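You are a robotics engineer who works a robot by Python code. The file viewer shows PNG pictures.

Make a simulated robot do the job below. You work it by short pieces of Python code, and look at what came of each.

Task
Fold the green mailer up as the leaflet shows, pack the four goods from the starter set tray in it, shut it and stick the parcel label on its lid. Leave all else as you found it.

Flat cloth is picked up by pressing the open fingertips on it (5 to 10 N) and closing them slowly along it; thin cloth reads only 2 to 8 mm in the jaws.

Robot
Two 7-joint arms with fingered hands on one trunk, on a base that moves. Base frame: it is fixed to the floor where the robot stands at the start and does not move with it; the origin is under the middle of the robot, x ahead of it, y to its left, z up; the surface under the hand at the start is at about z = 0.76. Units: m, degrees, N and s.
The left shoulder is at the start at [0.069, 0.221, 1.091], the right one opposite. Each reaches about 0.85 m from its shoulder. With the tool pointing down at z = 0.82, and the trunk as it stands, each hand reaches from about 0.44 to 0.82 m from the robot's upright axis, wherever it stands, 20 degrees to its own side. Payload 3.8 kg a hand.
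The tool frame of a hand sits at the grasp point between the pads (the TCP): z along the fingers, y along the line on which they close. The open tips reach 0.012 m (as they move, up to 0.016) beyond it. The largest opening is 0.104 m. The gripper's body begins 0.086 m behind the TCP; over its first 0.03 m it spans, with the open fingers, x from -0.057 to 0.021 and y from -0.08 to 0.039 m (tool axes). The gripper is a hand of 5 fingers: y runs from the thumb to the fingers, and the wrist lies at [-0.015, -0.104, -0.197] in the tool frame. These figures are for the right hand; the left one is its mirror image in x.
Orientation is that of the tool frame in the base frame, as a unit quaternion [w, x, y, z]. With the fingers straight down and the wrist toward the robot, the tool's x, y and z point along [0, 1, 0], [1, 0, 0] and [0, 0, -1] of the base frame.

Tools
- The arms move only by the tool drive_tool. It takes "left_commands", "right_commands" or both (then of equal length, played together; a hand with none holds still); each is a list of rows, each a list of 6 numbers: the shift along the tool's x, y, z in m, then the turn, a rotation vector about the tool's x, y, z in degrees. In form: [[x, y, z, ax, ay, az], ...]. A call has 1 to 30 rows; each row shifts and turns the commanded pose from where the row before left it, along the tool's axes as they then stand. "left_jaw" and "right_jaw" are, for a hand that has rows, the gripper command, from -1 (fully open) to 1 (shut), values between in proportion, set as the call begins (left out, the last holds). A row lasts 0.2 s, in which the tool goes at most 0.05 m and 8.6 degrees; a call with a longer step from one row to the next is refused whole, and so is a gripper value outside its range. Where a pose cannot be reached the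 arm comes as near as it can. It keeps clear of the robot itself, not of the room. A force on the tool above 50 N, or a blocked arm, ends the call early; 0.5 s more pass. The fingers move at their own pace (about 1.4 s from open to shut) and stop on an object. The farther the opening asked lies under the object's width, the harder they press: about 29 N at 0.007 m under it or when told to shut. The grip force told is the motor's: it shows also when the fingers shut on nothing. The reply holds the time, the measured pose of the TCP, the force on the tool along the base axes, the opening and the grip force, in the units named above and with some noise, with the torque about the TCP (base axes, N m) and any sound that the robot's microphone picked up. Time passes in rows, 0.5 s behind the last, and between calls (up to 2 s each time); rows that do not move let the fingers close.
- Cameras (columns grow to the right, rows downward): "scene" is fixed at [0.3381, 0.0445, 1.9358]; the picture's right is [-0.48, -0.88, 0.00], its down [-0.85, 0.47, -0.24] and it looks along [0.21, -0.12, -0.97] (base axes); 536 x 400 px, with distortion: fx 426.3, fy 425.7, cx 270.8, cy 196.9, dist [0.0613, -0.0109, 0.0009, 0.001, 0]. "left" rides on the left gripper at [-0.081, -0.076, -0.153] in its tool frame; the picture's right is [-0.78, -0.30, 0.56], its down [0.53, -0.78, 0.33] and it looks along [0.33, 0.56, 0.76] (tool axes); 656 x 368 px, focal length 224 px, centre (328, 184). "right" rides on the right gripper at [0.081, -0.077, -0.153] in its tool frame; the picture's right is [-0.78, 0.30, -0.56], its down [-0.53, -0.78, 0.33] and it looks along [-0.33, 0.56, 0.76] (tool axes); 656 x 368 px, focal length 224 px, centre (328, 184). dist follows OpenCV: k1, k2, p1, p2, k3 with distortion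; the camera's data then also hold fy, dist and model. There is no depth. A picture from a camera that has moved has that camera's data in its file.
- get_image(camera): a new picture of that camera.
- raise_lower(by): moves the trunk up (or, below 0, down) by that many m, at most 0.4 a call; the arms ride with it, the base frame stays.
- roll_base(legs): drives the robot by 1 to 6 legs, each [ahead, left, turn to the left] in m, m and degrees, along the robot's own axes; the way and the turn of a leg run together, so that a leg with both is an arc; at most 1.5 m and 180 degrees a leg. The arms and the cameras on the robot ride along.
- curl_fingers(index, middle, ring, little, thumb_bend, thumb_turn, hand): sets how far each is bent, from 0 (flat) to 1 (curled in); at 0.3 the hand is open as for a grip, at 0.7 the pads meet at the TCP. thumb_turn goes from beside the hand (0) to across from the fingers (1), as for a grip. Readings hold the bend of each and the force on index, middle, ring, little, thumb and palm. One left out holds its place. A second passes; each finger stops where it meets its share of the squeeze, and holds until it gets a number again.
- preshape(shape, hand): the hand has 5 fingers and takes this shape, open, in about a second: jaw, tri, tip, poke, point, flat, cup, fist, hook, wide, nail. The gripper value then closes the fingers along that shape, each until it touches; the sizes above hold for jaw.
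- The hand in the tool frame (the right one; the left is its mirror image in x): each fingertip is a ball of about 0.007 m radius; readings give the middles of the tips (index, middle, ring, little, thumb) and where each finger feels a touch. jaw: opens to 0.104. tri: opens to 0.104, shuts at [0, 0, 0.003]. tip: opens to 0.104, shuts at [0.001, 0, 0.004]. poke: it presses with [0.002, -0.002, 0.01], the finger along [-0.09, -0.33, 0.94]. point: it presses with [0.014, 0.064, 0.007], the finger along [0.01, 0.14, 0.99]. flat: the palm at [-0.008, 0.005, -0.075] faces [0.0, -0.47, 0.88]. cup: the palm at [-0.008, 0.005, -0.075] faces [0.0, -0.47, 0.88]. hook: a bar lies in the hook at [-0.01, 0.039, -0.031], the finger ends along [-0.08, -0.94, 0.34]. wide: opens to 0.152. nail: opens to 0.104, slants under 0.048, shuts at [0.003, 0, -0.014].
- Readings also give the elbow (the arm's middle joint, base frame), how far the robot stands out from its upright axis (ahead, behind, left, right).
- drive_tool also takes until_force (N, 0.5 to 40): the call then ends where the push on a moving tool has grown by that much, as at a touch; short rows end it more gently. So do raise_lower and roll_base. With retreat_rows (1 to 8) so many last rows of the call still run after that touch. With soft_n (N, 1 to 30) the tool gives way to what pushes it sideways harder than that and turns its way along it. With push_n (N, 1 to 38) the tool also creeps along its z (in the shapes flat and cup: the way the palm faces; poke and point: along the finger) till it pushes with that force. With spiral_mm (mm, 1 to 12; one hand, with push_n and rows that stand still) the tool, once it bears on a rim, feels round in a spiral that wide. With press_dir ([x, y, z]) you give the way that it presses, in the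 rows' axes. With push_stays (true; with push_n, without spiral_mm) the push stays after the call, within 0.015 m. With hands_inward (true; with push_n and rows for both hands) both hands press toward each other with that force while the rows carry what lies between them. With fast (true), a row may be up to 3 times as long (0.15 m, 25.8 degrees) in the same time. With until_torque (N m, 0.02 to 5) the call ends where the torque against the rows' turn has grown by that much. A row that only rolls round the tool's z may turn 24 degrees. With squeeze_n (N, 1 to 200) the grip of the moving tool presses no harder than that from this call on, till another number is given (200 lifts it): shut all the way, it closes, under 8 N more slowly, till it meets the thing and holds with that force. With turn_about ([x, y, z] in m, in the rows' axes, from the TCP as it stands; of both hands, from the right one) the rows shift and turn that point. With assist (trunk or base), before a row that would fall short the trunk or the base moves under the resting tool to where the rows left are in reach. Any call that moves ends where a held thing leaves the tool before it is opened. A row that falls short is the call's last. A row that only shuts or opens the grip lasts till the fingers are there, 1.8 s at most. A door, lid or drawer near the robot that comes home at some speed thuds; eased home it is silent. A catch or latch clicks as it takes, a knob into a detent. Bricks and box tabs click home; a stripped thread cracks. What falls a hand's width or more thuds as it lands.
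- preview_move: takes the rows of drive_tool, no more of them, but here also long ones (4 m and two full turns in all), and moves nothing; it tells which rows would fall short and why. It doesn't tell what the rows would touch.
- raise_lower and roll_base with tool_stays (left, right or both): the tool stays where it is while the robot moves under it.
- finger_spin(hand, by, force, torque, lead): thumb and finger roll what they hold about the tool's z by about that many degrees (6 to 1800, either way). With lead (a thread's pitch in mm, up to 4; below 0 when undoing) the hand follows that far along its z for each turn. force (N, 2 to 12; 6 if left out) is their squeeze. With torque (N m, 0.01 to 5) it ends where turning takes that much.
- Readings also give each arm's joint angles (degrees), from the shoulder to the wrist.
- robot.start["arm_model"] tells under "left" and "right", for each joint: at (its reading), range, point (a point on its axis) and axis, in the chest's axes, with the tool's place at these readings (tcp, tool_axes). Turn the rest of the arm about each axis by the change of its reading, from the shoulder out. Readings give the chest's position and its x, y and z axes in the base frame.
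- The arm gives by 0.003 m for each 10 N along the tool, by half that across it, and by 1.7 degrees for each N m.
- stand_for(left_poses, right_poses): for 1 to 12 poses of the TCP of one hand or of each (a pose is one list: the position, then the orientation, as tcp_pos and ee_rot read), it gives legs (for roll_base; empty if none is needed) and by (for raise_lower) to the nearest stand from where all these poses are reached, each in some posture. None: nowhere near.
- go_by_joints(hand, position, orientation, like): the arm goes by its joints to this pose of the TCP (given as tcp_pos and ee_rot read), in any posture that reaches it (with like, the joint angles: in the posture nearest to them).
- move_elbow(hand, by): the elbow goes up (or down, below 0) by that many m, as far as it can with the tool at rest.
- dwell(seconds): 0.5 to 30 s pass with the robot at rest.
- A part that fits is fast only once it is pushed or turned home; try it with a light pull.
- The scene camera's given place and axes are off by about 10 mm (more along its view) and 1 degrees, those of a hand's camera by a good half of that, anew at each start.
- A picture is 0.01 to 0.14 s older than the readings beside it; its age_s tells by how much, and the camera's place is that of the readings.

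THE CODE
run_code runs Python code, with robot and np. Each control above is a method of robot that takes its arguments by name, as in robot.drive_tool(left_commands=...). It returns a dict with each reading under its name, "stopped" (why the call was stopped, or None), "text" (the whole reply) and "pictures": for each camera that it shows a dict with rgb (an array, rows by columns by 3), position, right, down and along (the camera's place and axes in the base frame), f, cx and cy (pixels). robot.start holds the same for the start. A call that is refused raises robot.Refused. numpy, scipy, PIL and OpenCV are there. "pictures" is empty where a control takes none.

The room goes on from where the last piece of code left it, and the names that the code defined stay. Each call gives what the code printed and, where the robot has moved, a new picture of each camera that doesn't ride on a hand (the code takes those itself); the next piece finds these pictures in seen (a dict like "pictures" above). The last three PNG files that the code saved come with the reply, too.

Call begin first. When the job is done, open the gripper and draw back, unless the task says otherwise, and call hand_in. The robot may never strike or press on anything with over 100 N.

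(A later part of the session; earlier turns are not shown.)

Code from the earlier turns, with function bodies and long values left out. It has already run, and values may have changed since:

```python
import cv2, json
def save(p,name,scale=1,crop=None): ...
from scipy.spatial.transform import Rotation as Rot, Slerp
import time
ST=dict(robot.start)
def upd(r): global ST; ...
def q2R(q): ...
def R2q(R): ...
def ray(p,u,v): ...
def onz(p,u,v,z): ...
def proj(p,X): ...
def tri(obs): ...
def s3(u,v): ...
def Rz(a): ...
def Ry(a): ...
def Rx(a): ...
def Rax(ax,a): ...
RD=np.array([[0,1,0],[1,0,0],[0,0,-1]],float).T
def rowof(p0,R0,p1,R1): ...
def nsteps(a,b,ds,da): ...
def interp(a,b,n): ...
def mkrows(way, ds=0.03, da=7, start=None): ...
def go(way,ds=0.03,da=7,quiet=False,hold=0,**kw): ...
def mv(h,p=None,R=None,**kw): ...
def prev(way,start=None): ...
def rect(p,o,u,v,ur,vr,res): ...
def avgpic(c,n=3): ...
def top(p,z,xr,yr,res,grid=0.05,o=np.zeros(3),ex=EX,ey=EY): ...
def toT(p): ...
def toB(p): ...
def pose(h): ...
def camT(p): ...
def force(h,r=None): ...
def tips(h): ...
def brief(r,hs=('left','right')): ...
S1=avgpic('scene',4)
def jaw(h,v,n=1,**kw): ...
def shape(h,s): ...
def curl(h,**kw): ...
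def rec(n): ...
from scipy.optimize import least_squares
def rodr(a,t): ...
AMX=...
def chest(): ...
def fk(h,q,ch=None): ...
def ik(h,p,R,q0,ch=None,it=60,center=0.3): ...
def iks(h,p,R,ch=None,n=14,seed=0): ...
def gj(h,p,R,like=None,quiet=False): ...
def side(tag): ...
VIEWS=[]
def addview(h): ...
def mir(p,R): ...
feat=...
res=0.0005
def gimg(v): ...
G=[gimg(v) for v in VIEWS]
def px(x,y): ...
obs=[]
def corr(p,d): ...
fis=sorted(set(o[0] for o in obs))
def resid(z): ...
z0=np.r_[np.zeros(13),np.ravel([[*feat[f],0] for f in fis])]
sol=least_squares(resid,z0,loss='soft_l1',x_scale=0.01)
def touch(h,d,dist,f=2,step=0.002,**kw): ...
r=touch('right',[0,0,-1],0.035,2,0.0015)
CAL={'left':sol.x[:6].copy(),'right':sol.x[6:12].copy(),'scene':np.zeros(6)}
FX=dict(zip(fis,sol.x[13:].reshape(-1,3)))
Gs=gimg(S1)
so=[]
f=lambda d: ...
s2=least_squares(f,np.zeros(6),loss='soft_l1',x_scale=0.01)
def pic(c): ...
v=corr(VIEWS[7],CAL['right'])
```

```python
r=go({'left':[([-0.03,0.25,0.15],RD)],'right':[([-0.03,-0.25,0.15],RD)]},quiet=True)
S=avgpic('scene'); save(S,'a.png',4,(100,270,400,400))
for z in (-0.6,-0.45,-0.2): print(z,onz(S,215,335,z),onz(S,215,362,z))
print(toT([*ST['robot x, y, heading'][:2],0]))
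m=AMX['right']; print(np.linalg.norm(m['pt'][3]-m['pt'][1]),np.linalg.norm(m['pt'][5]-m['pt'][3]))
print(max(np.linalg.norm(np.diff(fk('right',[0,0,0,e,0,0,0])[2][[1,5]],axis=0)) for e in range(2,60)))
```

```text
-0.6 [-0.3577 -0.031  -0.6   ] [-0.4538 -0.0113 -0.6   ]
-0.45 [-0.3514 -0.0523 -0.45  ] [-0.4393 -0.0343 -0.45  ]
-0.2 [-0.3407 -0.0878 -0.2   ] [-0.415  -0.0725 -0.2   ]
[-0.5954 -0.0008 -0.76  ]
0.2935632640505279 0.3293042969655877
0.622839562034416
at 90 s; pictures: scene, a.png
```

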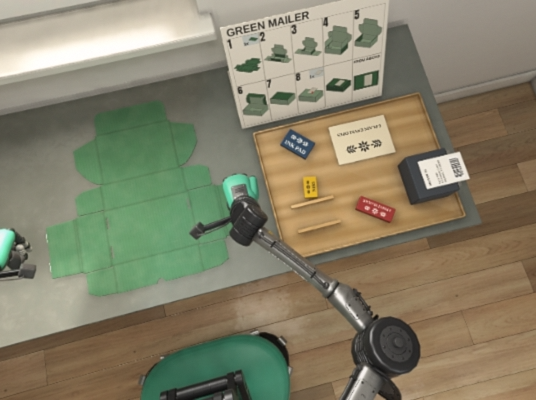

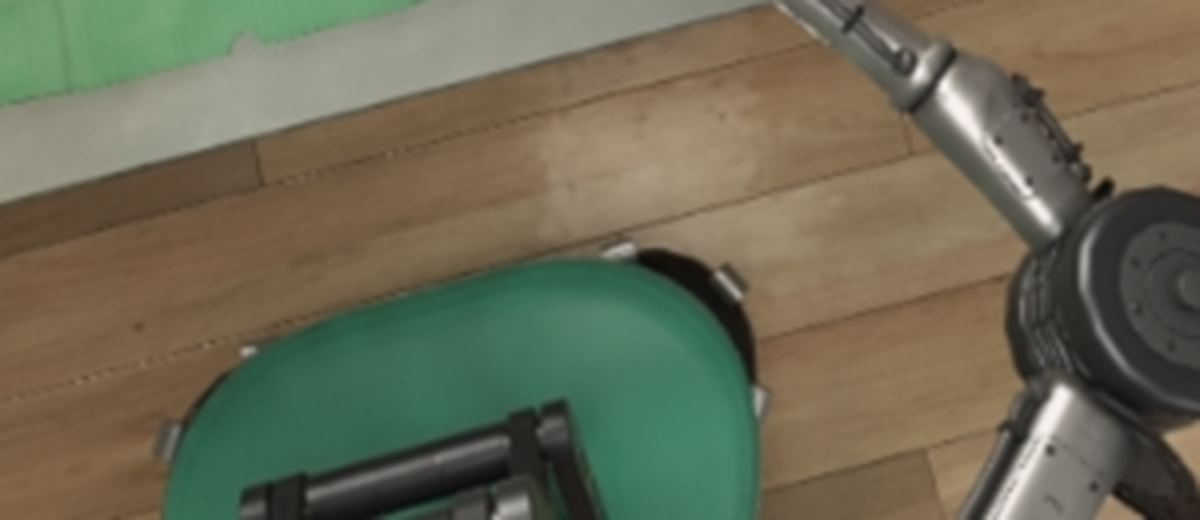

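```python
r=upd(robot.roll_base(legs=[[0.08,0,0]])); brief(r); print(toT([*ST['robot x, y, heading'][:2],0]),ST['robot x, y, heading'])
BX=dict(x=-0.015,y=-0.003,yaw=0.4)
ANG={k:0. for k in ['front','back','lid','tuck','eFL','eFR','eBL','eBR','sL','pL','iL','sR','pR','iR','dL','dR']}
Z0=0.0017
def Tm(R,p): T=np.eye(4); T[:3,:3]=R; T[:3,3]=p; return T
def hinge(T,pt,out,ang):
    # child frame: x outward from crease, y along crease, z inner-face normal
    out=np.array(out,float); R=np.array([out,np.cross([0,0,1],out),[0,0,1]]).T
    return T@Tm(R@Ry(-ang),pt)
def panels(A=None,B=None):
    A={**ANG,**(A or {})}; B={**BX,**(B or {})}
    T0=Tm(Rz(B['yaw']),[B['x'],B['y'],Z0+B.get('z',0)]); P={}
    rc=lambda l,w:[(0,-w),(l,-w),(l,w),(0,w)]
    P['base']=(T0,[(-.077,-.118),(.077,-.118),(.077,.118),(-.077,.118)])
    Tf=hinge(T0,[-.077,0,0],[-1,0,0],A['front']); P['front']=(Tf,[(0,-.1148),(.075,-.1148),(.075,-.011),(.065,0),(.075,.011),(.075,.1148),(0,.1148)])
    Tb=hinge(T0,[.077,0,0],[1,0,0],A['back']); P['back']=(Tb,rc(.075,.1148))
    ear=[(0,.002),(.072,.002),(.072,.056),(.048,.069),(0,.073)]
    for k,T,s in (('eFL',Tf,-1),('eFR',Tf,1),('eBL',Tb,1),('eBR',Tb,-1)):
        P[k]=(hinge(T,[0,s*.1148,0],[0,s,0],A[k]),[(a,-s*b) for a,b in ear])
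    Tl=hinge(Tb,[.075,0,0],[1,0,0],A['lid']); P['lid']=(Tl,rc(.149,.106))
    P['tuck']=(hinge(Tl,[.149,0,0],[1,0,0],A['tuck']),[(0,-.101),(.05,-.1),(.063,-.094),(.068,-.08),(.068,.08),(.063,.094),(.05,.1),(0,.101)])
    du=[(0,.002),(.02,.007),(.04,.027),(.065,.065),(.065,.119),(0,.141)]
    for k,s in (('L',1),('R',-1)):
        P['d'+k]=(hinge(Tl,[0,s*.106,0],[0,s,0],A['d'+k]),[(a,-s*b) for a,b in du])
        Ts=hinge(T0,[0,s*.118,0],[0,s,0],A['s'+k]); P['s'+k]=(Ts,rc(.0755,.077))
        Tp=hinge(Ts,[.0755,0,0],[1,0,0],A['p'+k]); P['p'+k]=(Tp,rc(.0065,.0735))
        P['i'+k]=(hinge(Tp,[.0065,0,0],[1,0,0],A['i'+k]),[(0,-.0735),(.073,-.07),(.073,.07),(0,.0735)])
        for j,xx in enumerate((-.0405,.0405)):
            P['slot%s%d'%(k,j)]=(T0,[(xx-.016,s*.1088),(xx+.016,s*.1088),(xx+.016,s*.1133),(xx-.016,s*.1133)])
    return P
def ppt(k,a,b,c=0,A=None,B=None): return (panels(A,B)[k][0]@np.array([a,b,c,1]))[:3]
def overlay(p,scale=2,A=None,B=None,crop=None,keys=None):
    im=cv2.resize(p['rgb'],None,fx=scale,fy=scale,interpolation=cv2.INTER_CUBIC)
    for k,(T,poly) in panels(A,B).items():
        if keys and k not in keys: continue
        X=np.array([(T@np.array([a,b,0,1]))[:3] for a,b in poly])
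        for i in range(len(X)):
            seg=np.linspace(X[i],X[(i+1)%len(X)],14); seg=seg[(seg-p['position'])@p['along']>0.02]
            if len(seg)==0: continue
            for u,v in (proj(p,seg)+.5)*scale-.5:
                if abs(u)<1e4 and abs(v)<1e4: cv2.circle(im,(int(round(u)),int(round(v))),1,(255,0,255),-1)
    if crop: im=im[int(crop[1]*scale):int(crop[3]*scale),int(crop[0]*scale):int(crop[2]*scale)]
    return im
def look(cams=('left','right'),ov=True,scale=2,keys=None):
    global IM
    for c in cams:
        IM[c]=avgpic(c,2)
        if c=='scene': save(overlay(IM[c],4,crop=(20,70,290,330),keys=keys if ov else ['x']),'scene.png')
        else: save(overlay(IM[c],scale,keys=keys if ov else ['x']),c+'.png')
IM={}
shape('right','nail'); jaw('right',0.3); rec('n'); curl('right',index=0.97); rec('thumbnail')
r=go({'left':[([-0.06,0.2,0.13],RD)],'right':[([-0.06,-0.2,0.13],RD)]},quiet=True)
look()
```

```text
left p [0.0481 0.2469 0.1516] F [ 0.6  0.5 -0.1] w 0.0001 g 0.1 ff [0.0, 0.1, 0.0, 0.0, 0.1, 0.0] j [52, 53, -56, 98, 43, -64, 42]
right p [ 0.0442 -0.2508  0.1507] F [-0.1 -0.1  0.7] w 0.0 g 0.1 ff [0.1, 0.0, 0.0, 0.0, 0.1, 0.1] j [55, 55, -60, 99, 44, -62, 45]
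[-0.5208 -0.002  -0.76  ] [0.1731, 0.3656, -14.0]
n [0.68, 0.93, 0.95, 0.96, 0.46, 1.0] 0.0365 [[0.0018, 0.0241, -0.0129], [-0.0088, -0.0041, -0.0483], [-0.0263, -0.0069, -0.0563], [-0.0357, -0.0079, -0.062], [0.0019, -0.0259, -0.0155]]
thumbnail [0.89, 0.93, 0.95, 0.96, 0.46, 1.0] 0.0162 [[0.0054, -0.0065, -0.0388], [-0.0088, -0.0041, -0.0483], [-0.0263, -0.0069, -0.0563], [-0.0357, -0.0079, -0.062], [0.0021, -0.0263, -0.0141]]
at 98 s; pictures: scene, left.png, right.png
```

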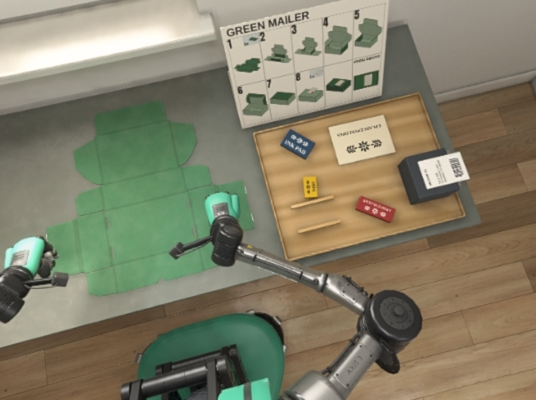

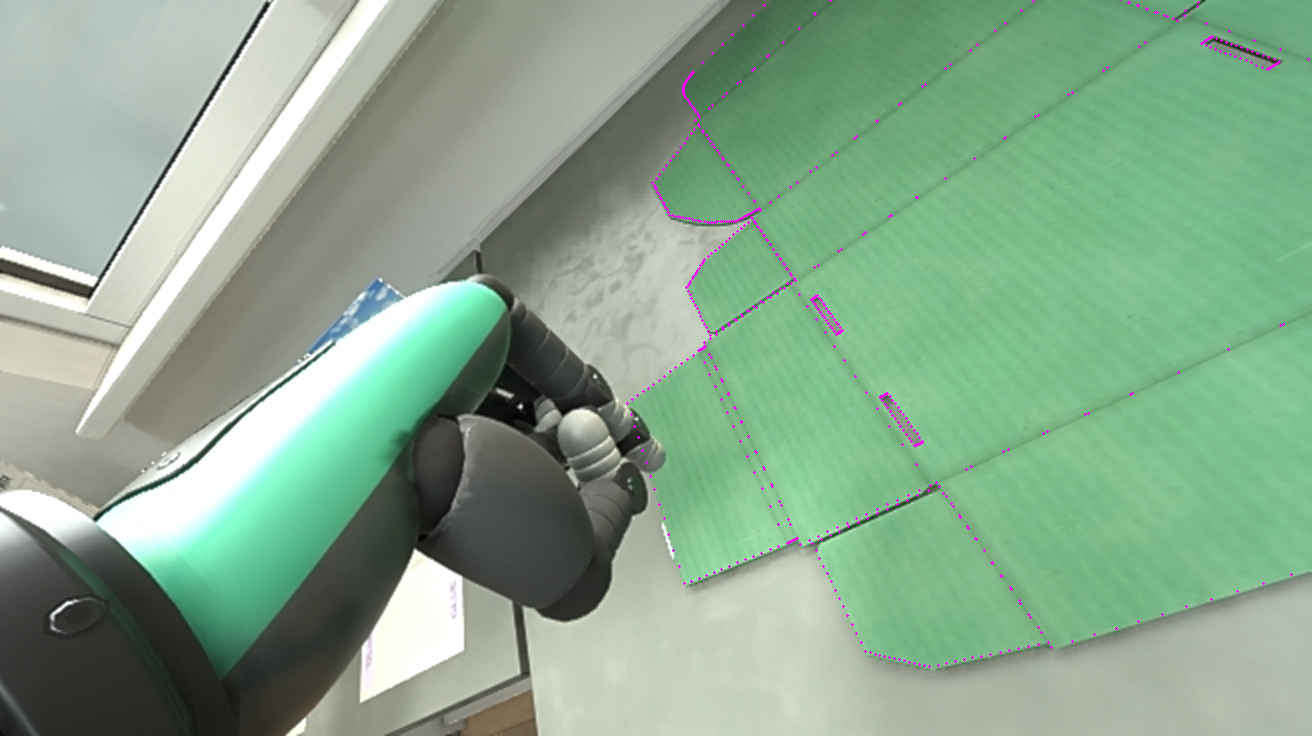

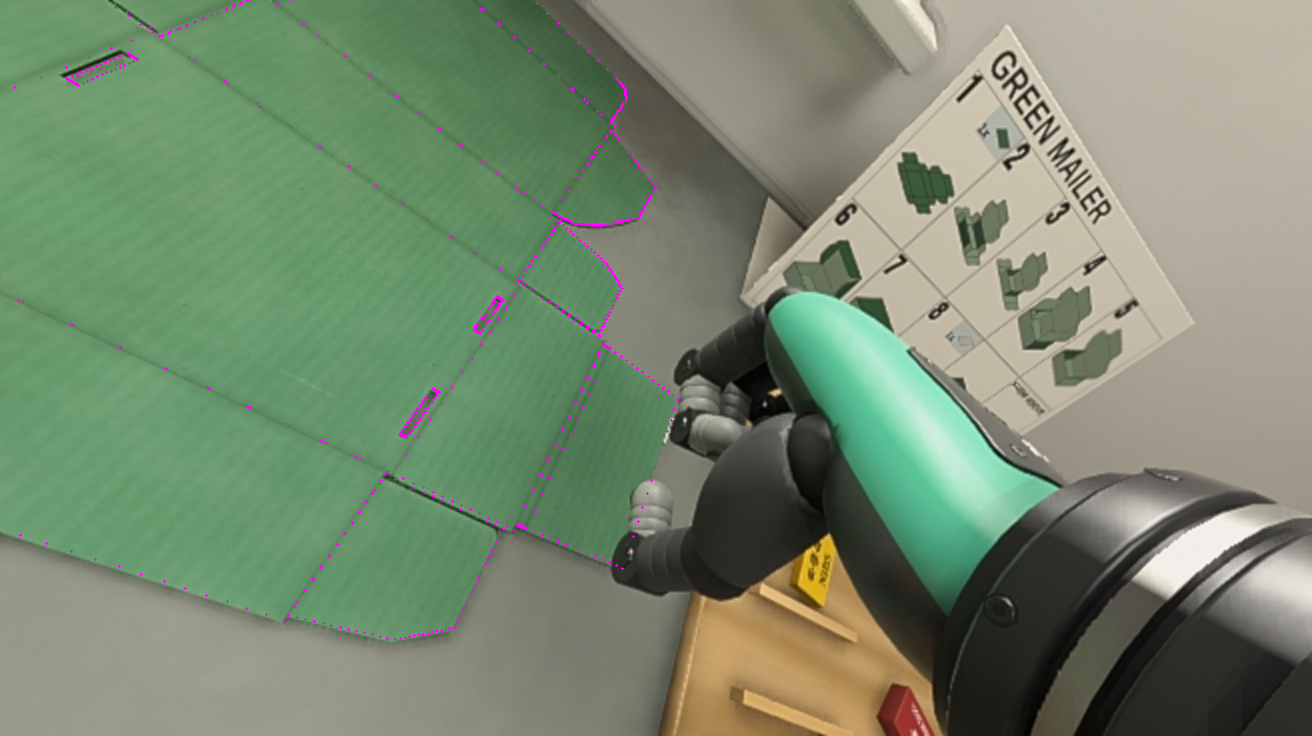

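```python
shape('left','jaw'); jaw('left',0.0)
RHL=Rz(-70)@RD
w={'left':[([0.02,0.06,0.05],RHL),([0.02,0.06,0.02],RHL)],'right':[([-0.158,-0.06,0.06],RD),([-0.158,-0.06,0.02],RD)]}
r=prev(w)
assert 'every row is in reach' in r['text']
go(w)
def press(h,n,stay=True,rows=6,**kw):
    return upd(robot.drive_tool(**{h+'_commands':[[0]*6]*rows},push_n=n,**({'push_stays':True} if stay else {}),**kw))
r=touch('left',[0,0,-1],0.015,2,0.0015); brief(r,['left'])
r=press('left',8); brief(r,['left'])
r=touch('right',[0,0,-1],0.03,1.5,0.0012); brief(r); print(tips('right')[4],r.get('right_touch'))
look(['right'])
```

```text
every row is in reach
left fingertips at the last pose, as now bent (base frame): [[0.708, 0.258, 0.775], [0.725, 0.26, 0.775], [0.741, 0.26, 0.779], [0.756, 0.26, 0.791], [0.707, 0.325, 0.776]]
right fingertips at the last pose, as now bent (base frame): [[0.502, 0.229, 0.832], [0.504, 0.214, 0.827], [0.497, 0.199, 0.835], [0.494, 0.189, 0.841], [0.486, 0.23, 0.794]]
left p [0.0198 0.0611 0.0187] F [-0.2 -0.5 -0.1] w 0.0519 g 0.1 ff [0.0, 0.1, 0.0, 0.1, 0.0, 0.0] j [54, 27, -67, 67, 83, -50, -46]
right p [-0.1591 -0.057   0.0177] F [-0.1  0.7  0.4] w 0.0262 g 0.1 ff [0.0, 0.0, 0.1, 0.0, 0.0, 0.0] j [34, 39, -78, 119, 1, -80, 80]
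left p [0.0176 0.0601 0.0152] F [-0.4 -0.1  0.1] w 0.0521 g 0.1 ff [1.2, 0.0, 0.0, 0.0, 0.0, 0.1] j [54, 27, -67, 67, 83, -50, -46]
STOPPED: stopped in row 5 (left hand): the force on the tool changed by as much as was asked; the commanded pose now lies on the row's line, as far along as the tool got
stopped in row 5 (left hand): the force on the tool changed by as much as was asked; the commanded pose now lies on the row's line, as far along as the tool got
left p [0.0188 0.0588 0.0147] F [ 0.1 -0.6  8.6] w 0.0517 g 0.0 ff [1.4, 4.4, 0.1, 0.0, 3.3, 0.0] j [54, 27, -67, 66, 83, -49, -47]
left p [0.0185 0.0582 0.0148] F [ 0.3 -0.4  6.3] w 0.0512 g 0.1 ff [0.7, 5.9, 0.0, 0.1, 0.1, 0.1] j [54, 27, -67, 66, 84, -49, -47]
right p [-0.1602 -0.0572 -0.0072] F [ 0.  -0.1  1.5] w 0.0262 g 0.6 ff [0.0, 0.0, 0.1, 0.0, 0.8, 0.1] j [32, 38, -79, 114, -2, -76, 82]
STOPPED: stopped in row 25 (right hand): the force on the tool changed by as much as was asked; the commanded pose now lies on the row's line, as far along as the tool got
stopped in row 25 (right hand): the force on the tool changed by as much as was asked; the commanded pose now lies on the row's line, as far along as the tool got
[-0.1866 -0.0551  0.0067] [None, None, None, None, [0.0017, -0.0261, -0.008]]
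at 113 s; pictures: scene, right.png
```

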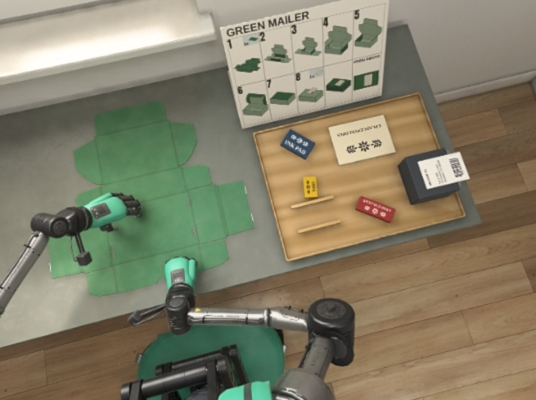

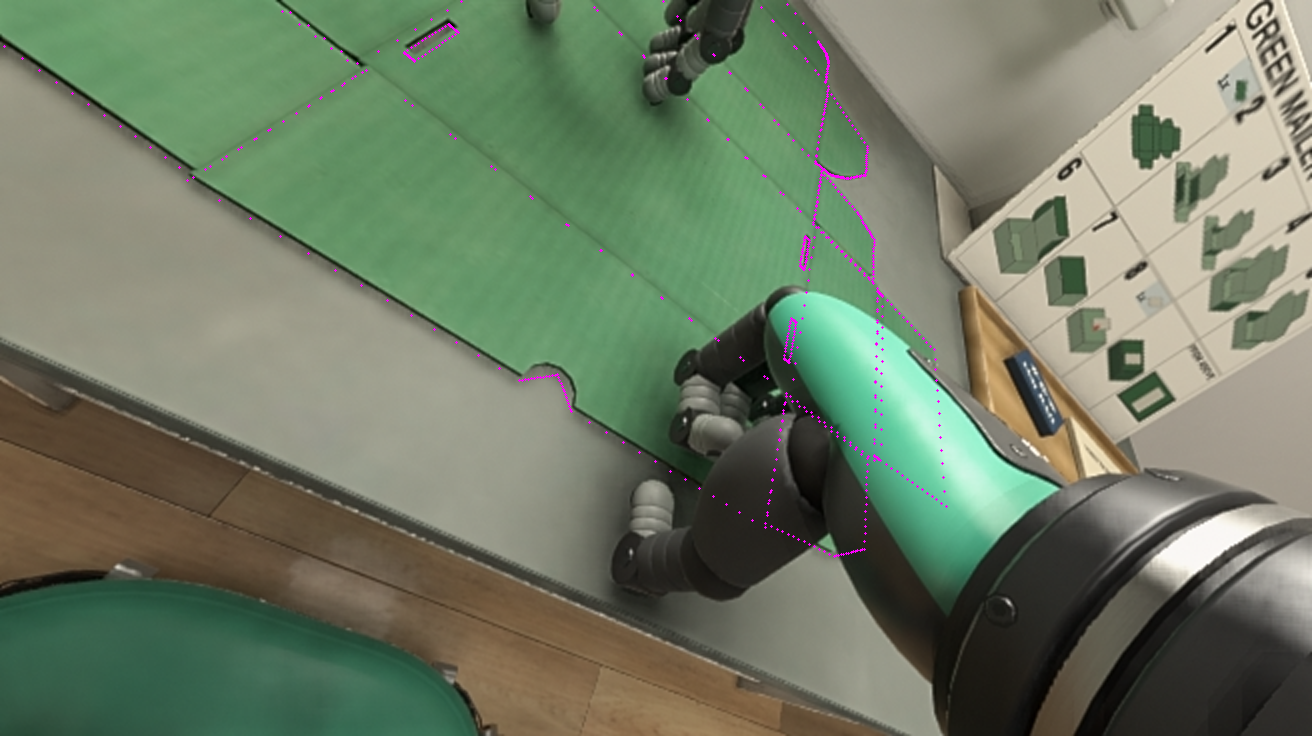

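```python
def rel(h,d,n=1,**kw):
    p,R=pose(h); row=[float(x) for x in R.T@np.array(d,float)/n]+[0,0,0]
    return upd(robot.drive_tool(**{h+'_commands':[row]*n},**kw))
def st(h='right',i=4): print(h,'tip',tips(h)[i],'F',force(h).round(1),'ff',ST[h+'_finger forces'],'touch',ST.get(h+'_touch') if max(ST[h+'_finger forces'])>0.3 else None, ST['stopped'] or '')
r=rel('right',[0.011,0,0],4,push_n=2.5); st()
for i in range(4):
    r=rel('right',[0.003,0,0],2,push_n=2.5); st()
    if abs(force('right')[0])>5: break
brief(r,['left'])
look(['right']); save(IM['right'],'a.png',6,(250,170,420,320))
```

```text
right tip [-0.1758 -0.0557  0.0083] F [-1.4 -0.3  2.4] ff [0.0, 0.0, 0.0, 0.0, 2.6, 0.1] touch [None, None, None, None, [0.0005, -0.0269, -0.0076]] 
right tip [-0.171  -0.0533  0.009 ] F [-2.2 -0.3  1.7] ff [0.1, 0.1, 0.0, 0.1, 1.8, 0.0] touch [None, None, None, None, [0.0001, -0.0264, -0.0082]] 
right tip [-0.1697 -0.0554  0.0076] F [-4.1  0.3  4.4] ff [0.0, 0.1, 0.1, 0.1, 5.6, 0.0] touch [None, None, None, None, [0.0005, -0.0235, -0.0074]] 
right tip [-0.1687 -0.0573  0.0065] F [-4.6 -1.5  1.7] ff [0.0, 0.1, 0.0, 0.0, 5.7, 0.0] touch [None, None, None, None, [0.0009, -0.0227, -0.0081]] 
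right tip [-0.1678 -0.0577  0.0078] F [-5.4 -0.9  2.6] ff [0.0, 0.1, 0.0, 0.0, 6.5, 0.1] touch [None, None, None, None, [0.0, -0.0231, -0.0078]] 
left p [0.0191 0.0598 0.0149] F [1.3 0.  8.6] w 0.051 g 0.0 ff [0.0, 4.9, 0.0, 0.0, 3.8, 0.1] j [54, 27, -67, 66, 83, -50, -47]
at 118 s; pictures: scene, right.png, a.png
```

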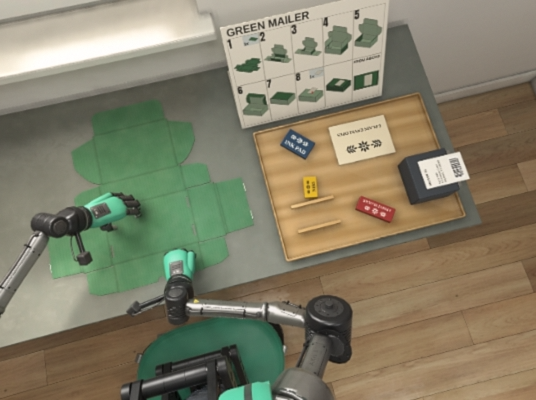

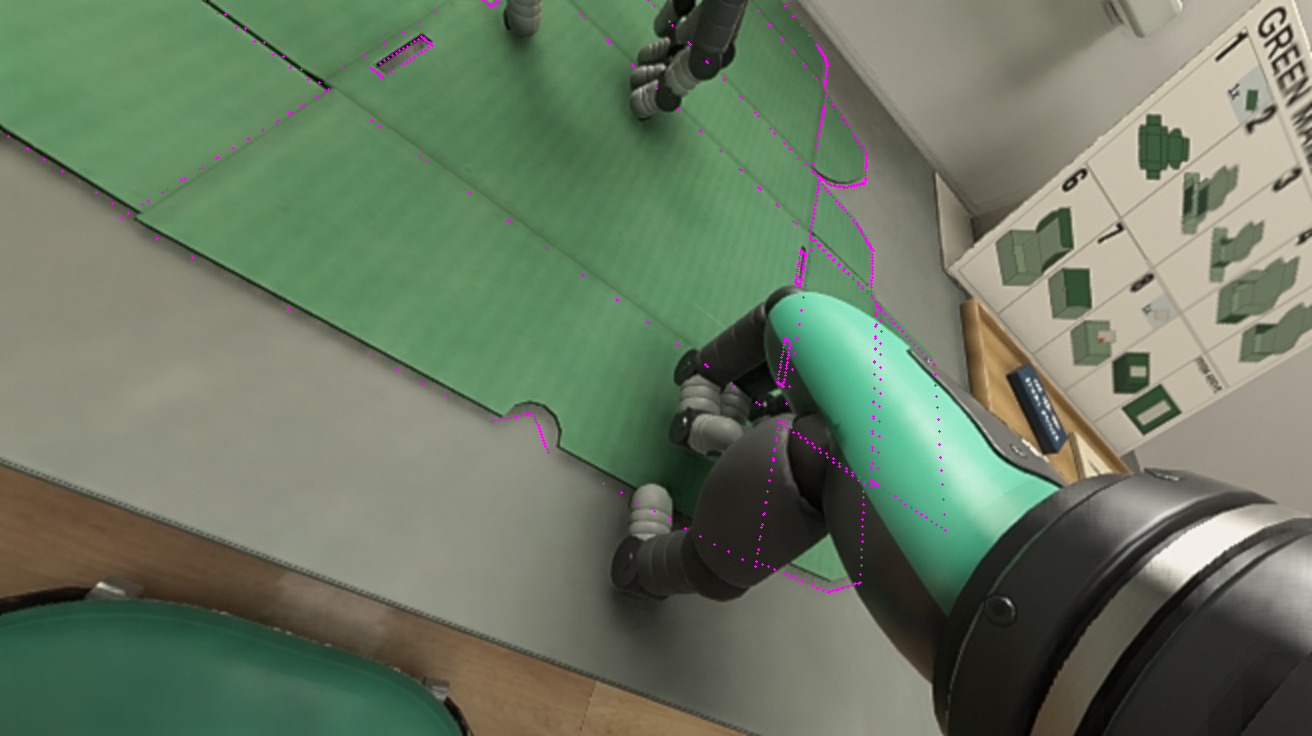

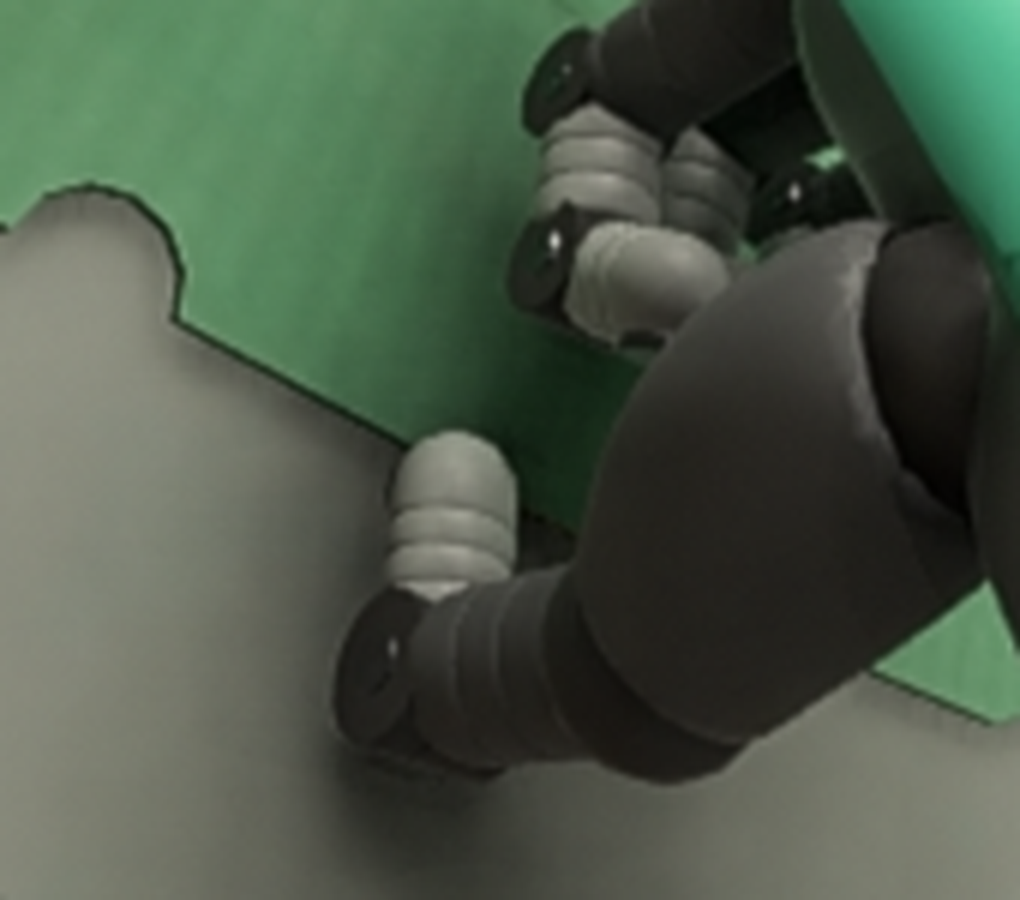

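```python
for d in ([0,0,0.004],[0.0005,0,0.005],[0.0015,0,0.006]):
    r=rel('right',d,3); st()
look(['right']); save(IM['right'],'a.png',6,(250,170,420,320))
```

```text
right tip [-0.1651 -0.0547  0.0102] F [-3.1 -0.7 -0.7] ff [0.0, 0.1, 0.1, 0.0, 2.7, 0.0] touch [None, None, None, None, [-0.002, -0.0221, -0.0072]] 
right tip [-0.1622 -0.0564  0.0167] F [ 0.  -0.5 -0.2] ff [0.0, 0.1, 0.1, 0.0, 0.1, 0.0] touch None 
right tip [-0.1615 -0.0564  0.0225] F [ 0.1  0.8 -0.7] ff [0.1, 0.0, 0.0, 0.0, 0.1, 0.0] touch None
at 122 s; pictures: scene, right.png, a.png
```

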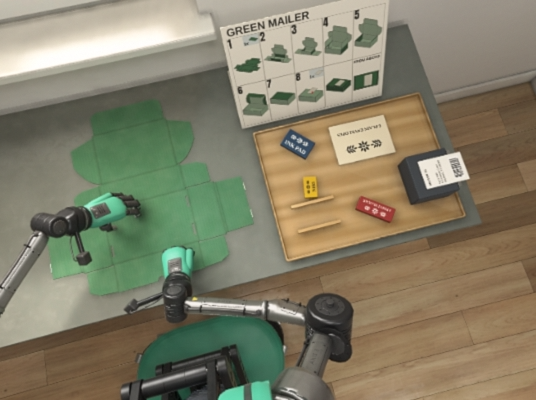

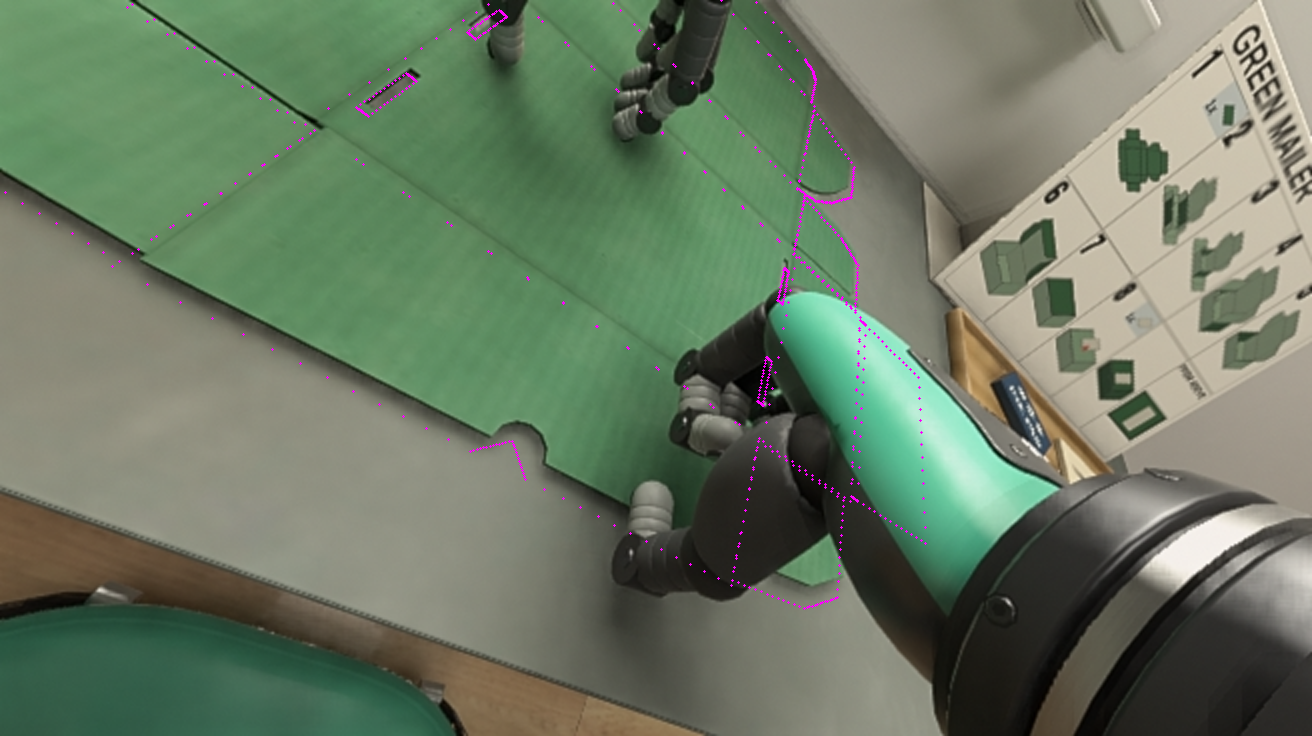

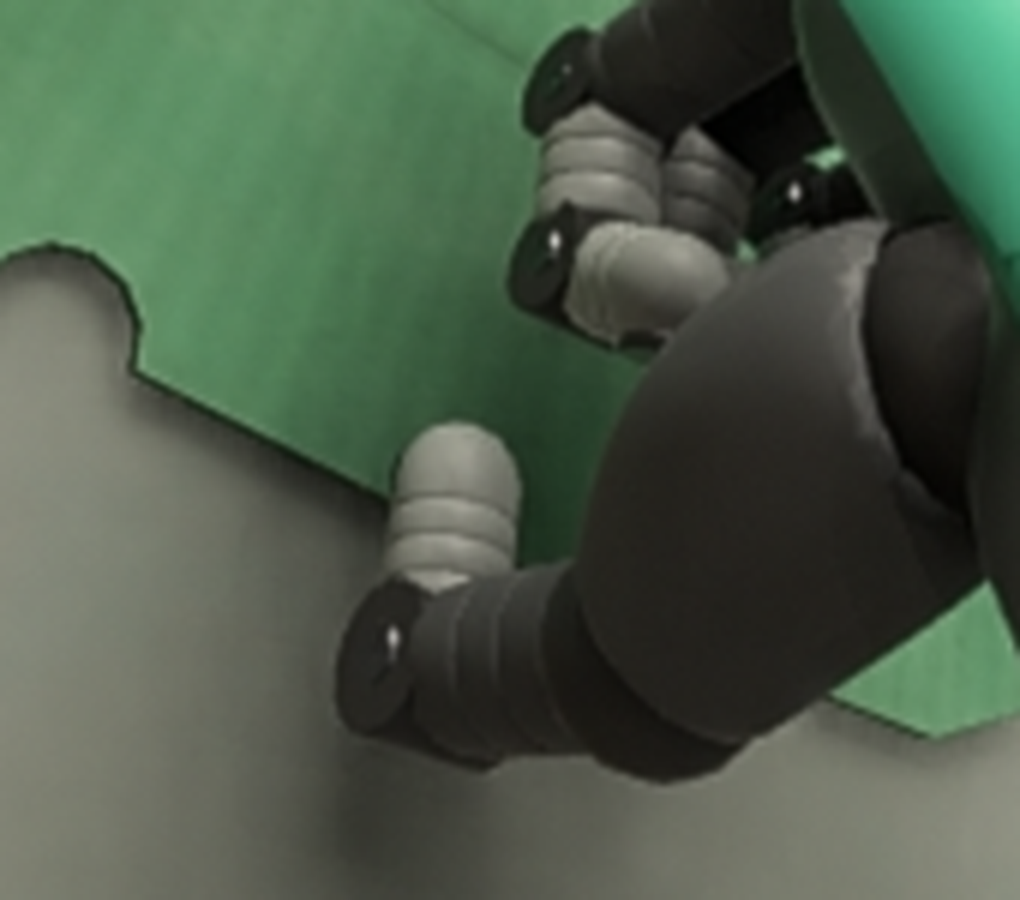

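```python
def masks(p):
    im=p['rgb'].astype(np.float32); R_,G_,B_=im[...,0],im[...,1],im[...,2]; s=im.sum(2)+1
    g=(G_-(R_+B_)/2)/s
    box=np.clip((g-0.035)/0.06,0,1)
    teal=((B_-R_)/s>0.075)&(g>0.03)
    dark=(s<200)&(g<0.06)
    unk=cv2.dilate((teal|dark).astype(np.uint8),np.ones((5,5),np.uint8))>0
    return box,~unk
def render(p,A=None,B=None,ss=3):
    H,W=p['rgb'].shape[:2]; im=np.zeros((H*ss,W*ss),np.uint8)
    for k,(T,poly) in panels(A,B).items():
        if k.startswith('slot'): continue
        X=np.array([(T@np.array([a,b,0,1]))[:3] for a,b in poly])
        X=np.vstack([np.linspace(X[i],X[(i+1)%len(X)],5)[:-1] for i in range(len(X))])
        X=X[(X-p['position'])@p['along']>0.02]
        if len(X)<3: continue
        cv2.fillPoly(im,[np.round(np.clip((proj(p,X)+.5)*ss-.5,-2e4,2e4)*16).astype(np.int32)],255,cv2.LINE_8,4)
    return cv2.resize(im,(W,H),interpolation=cv2.INTER_AREA).astype(np.float32)/255
def fit(ims,names,sig=(5,2,1),apply=True):
    M=[masks(p) for p in ims]
    x=np.array([BX[n] if n in BX else ANG[n] for n in names],float); x0=x.copy()
    stp=np.array([0.001 if n in 'xyz' else (0.3 if n=='yaw' else 1.0) for n in names])
    def un(x): return {n:v for n,v in zip(names,x) if n in ANG},{n:v for n,v in zip(names,x) if n in BX}
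    for s in sig:
        for it in range(4):
            def rs(x): return np.concatenate([cv2.GaussianBlur((render(p,*un(x))-m[0])*m[1],(0,0),s)[::2,::2].ravel() for p,m in zip(ims,M)])
            r0=rs(x); J=np.array([(rs(x+np.eye(len(x))[i]*stp[i])-r0) for i in range(len(x))]).T
            w=1/(1+(r0/0.35)**2)**2
            d=-np.linalg.solve((J.T*w)@J+0.01*np.eye(len(x)),(J.T*w)@r0)
            x=x+np.clip(d,-8,8)*stp
    if apply:
        a,b=un(x); ANG.update(a); BX.update(b)
    print({n:round(float(v),4 if n in 'xyz' else 1) for n,v in zip(names,x)})
mv('right',pose('right')[0]+[-0.01,0,0.06],RD,quiet=True)
mv('left',pose('left')[0]+[0,0,0.03],RHL,quiet=True)
look(['left','right','scene'])
t0=time.time(); fit([IM['left'],IM['right'],IM['scene']],['x','y','yaw','front']); print(time.time()-t0)
save(overlay(IM['right']),'right.png');save(overlay(IM['left']),'left.png'); save(overlay(IM['scene'],4,crop=(20,70,290,330)),'scene.png')
```

```text
{'x': -0.0092, 'y': -0.0021, 'yaw': 2.1, 'front': 4.7}
2.1873395442962646
at 123 s; pictures: scene, right.png, left.png, scene.png
```

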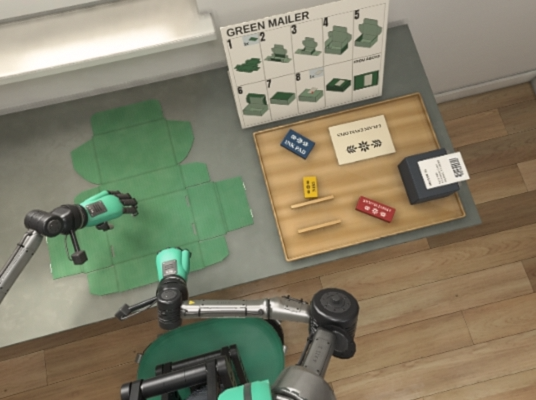

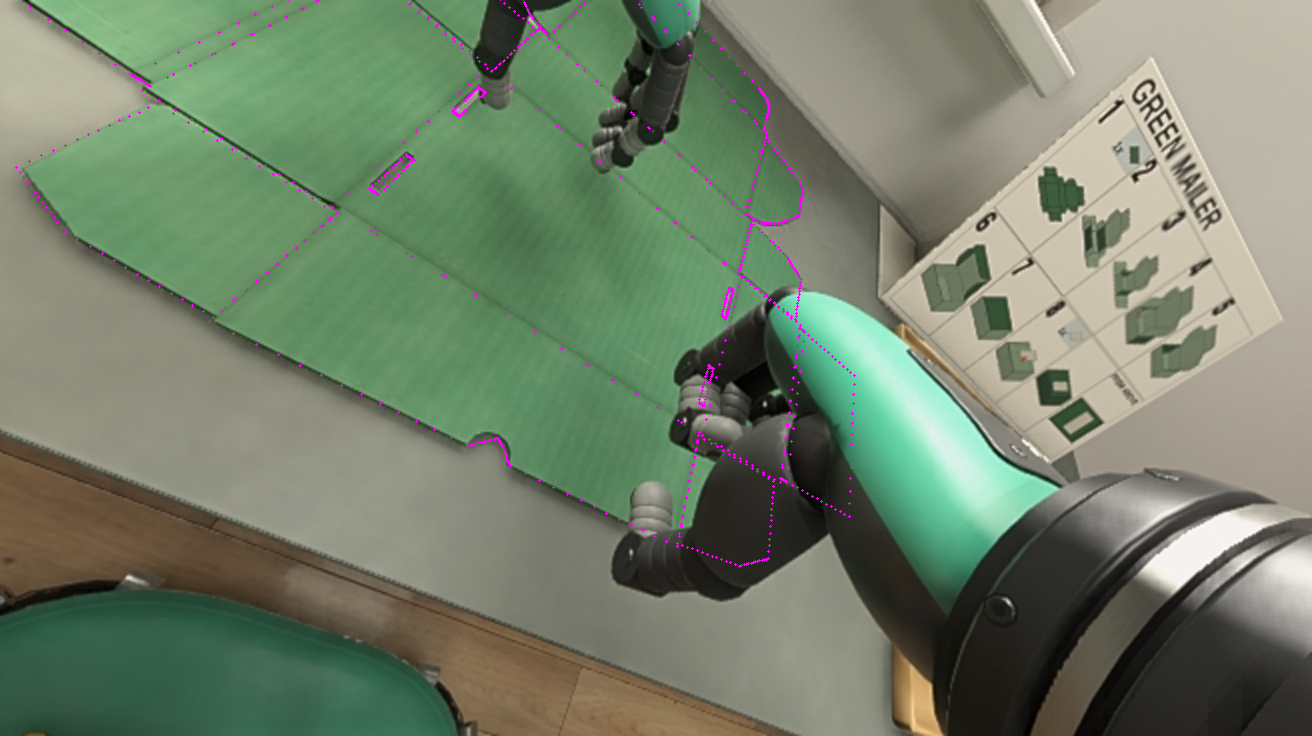

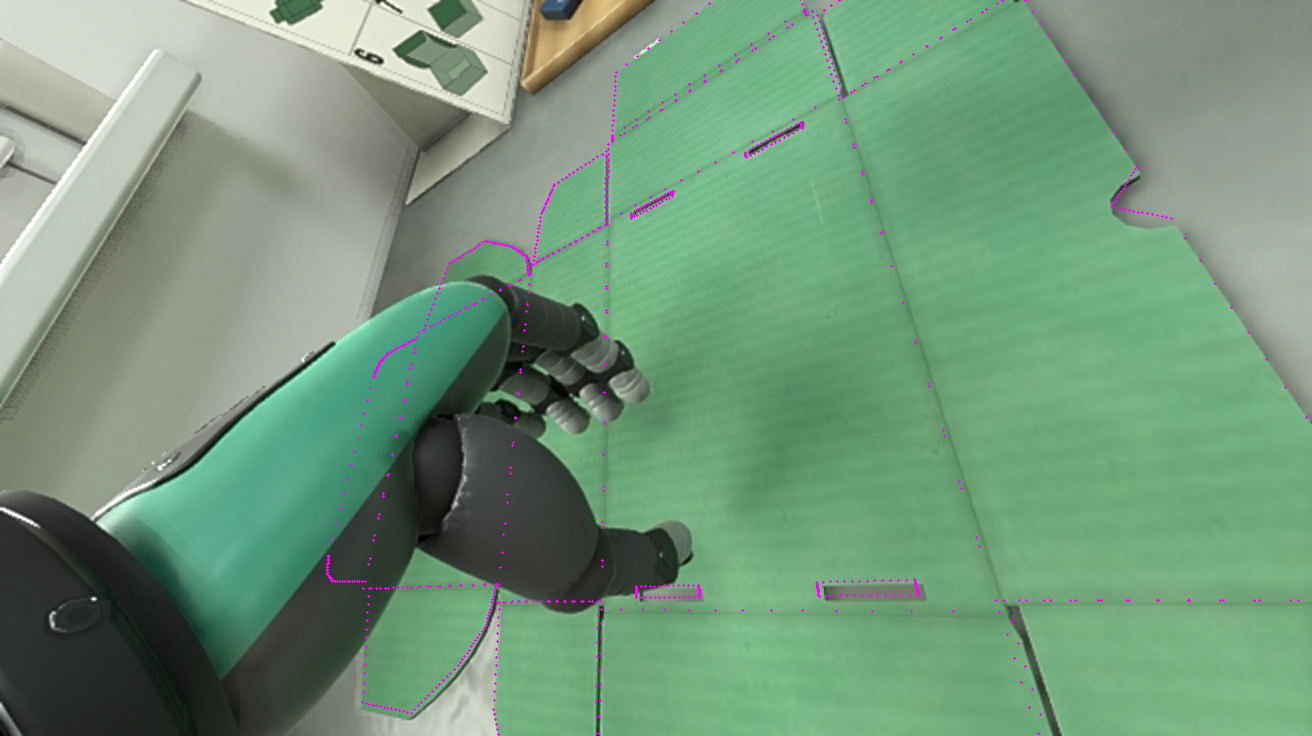

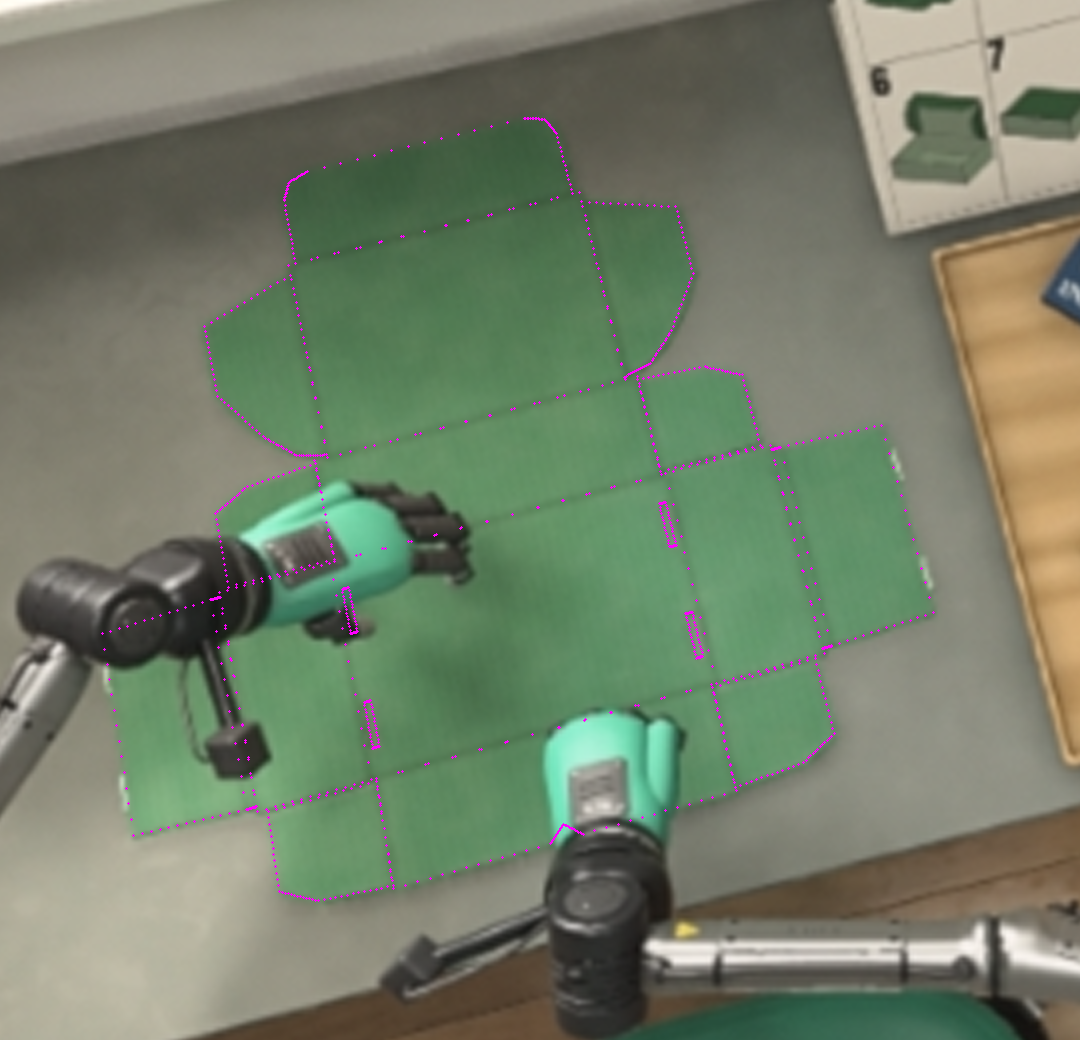

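```python
jaw('left',-0.8)
def hold(h,p,R,n=12,z0=0.025):
    go({h:[([p[0],p[1],z0],R)]},quiet=True)
    r=touch(h,[0,0,-1],z0+0.005,2,0.0015)
    r=press(h,n); brief(r,[h]); return r
mv('left',[0.025,0.035,0.04],RHL,quiet=True)
hold('left',[0.025,0.035],RHL,14)
TH=np.array([0.002,-0.0263,-0.0141])
e=ppt('front',0.075,0.04); print(e)
Rr=Rz(BX['yaw'])@RD
tgt=np.array([e[0]-0.016,e[1],0.0])
go({'right':[(tgt+[0,0,0.04]-Rr@TH,Rr),(tgt+[0,0,0.013]-Rr@TH,Rr)]},quiet=True)
touch('right',[0,0,-1],0.01,1.2,0.001); st()
rel('right',[0,0,0.0008]); st()
r=touch('right',[1,0,0],0.02,2,0.001); st()
look(['right']); save(IM['right'],'a.png',6,(250,170,420,320))
```

```text
left p [0.024  0.0352 0.0124] F [-1.9  2.3 14. ] w 0.091 g 0.1 ff [0.1, 11.5, 0.0, 0.1, 2.6, 0.0] j [53, 23, -66, 63, 82, -48, -47]
[-0.1594 -0.0475  0.0078]
right tip [-0.1757 -0.0469  0.0071] F [ 0.2  0.7 -0.2] ff [0.0, 0.0, 0.1, 0.0, 0.0, 0.0] touch None stopped in row 10 (right hand): the force on the tool changed by as much as was asked; the commanded pose now lies on the row's line, as far along as the tool got
right tip [-0.1753 -0.0464  0.0081] F [0.6 0.1 0.8] ff [0.0, 0.0, 0.0, 0.0, 0.0, 0.0] touch None 
right tip [-0.1653 -0.0479  0.007 ] F [-0.4 -0.2  0.2] ff [0.0, 0.0, 0.1, 0.0, 0.3, 0.1] touch None stopped in row 13 (right hand): the force on the tool changed by as much as was asked; the commanded pose now lies on the row's line, as far along as the tool got
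at 138 s; pictures: scene, right.png, a.png
```

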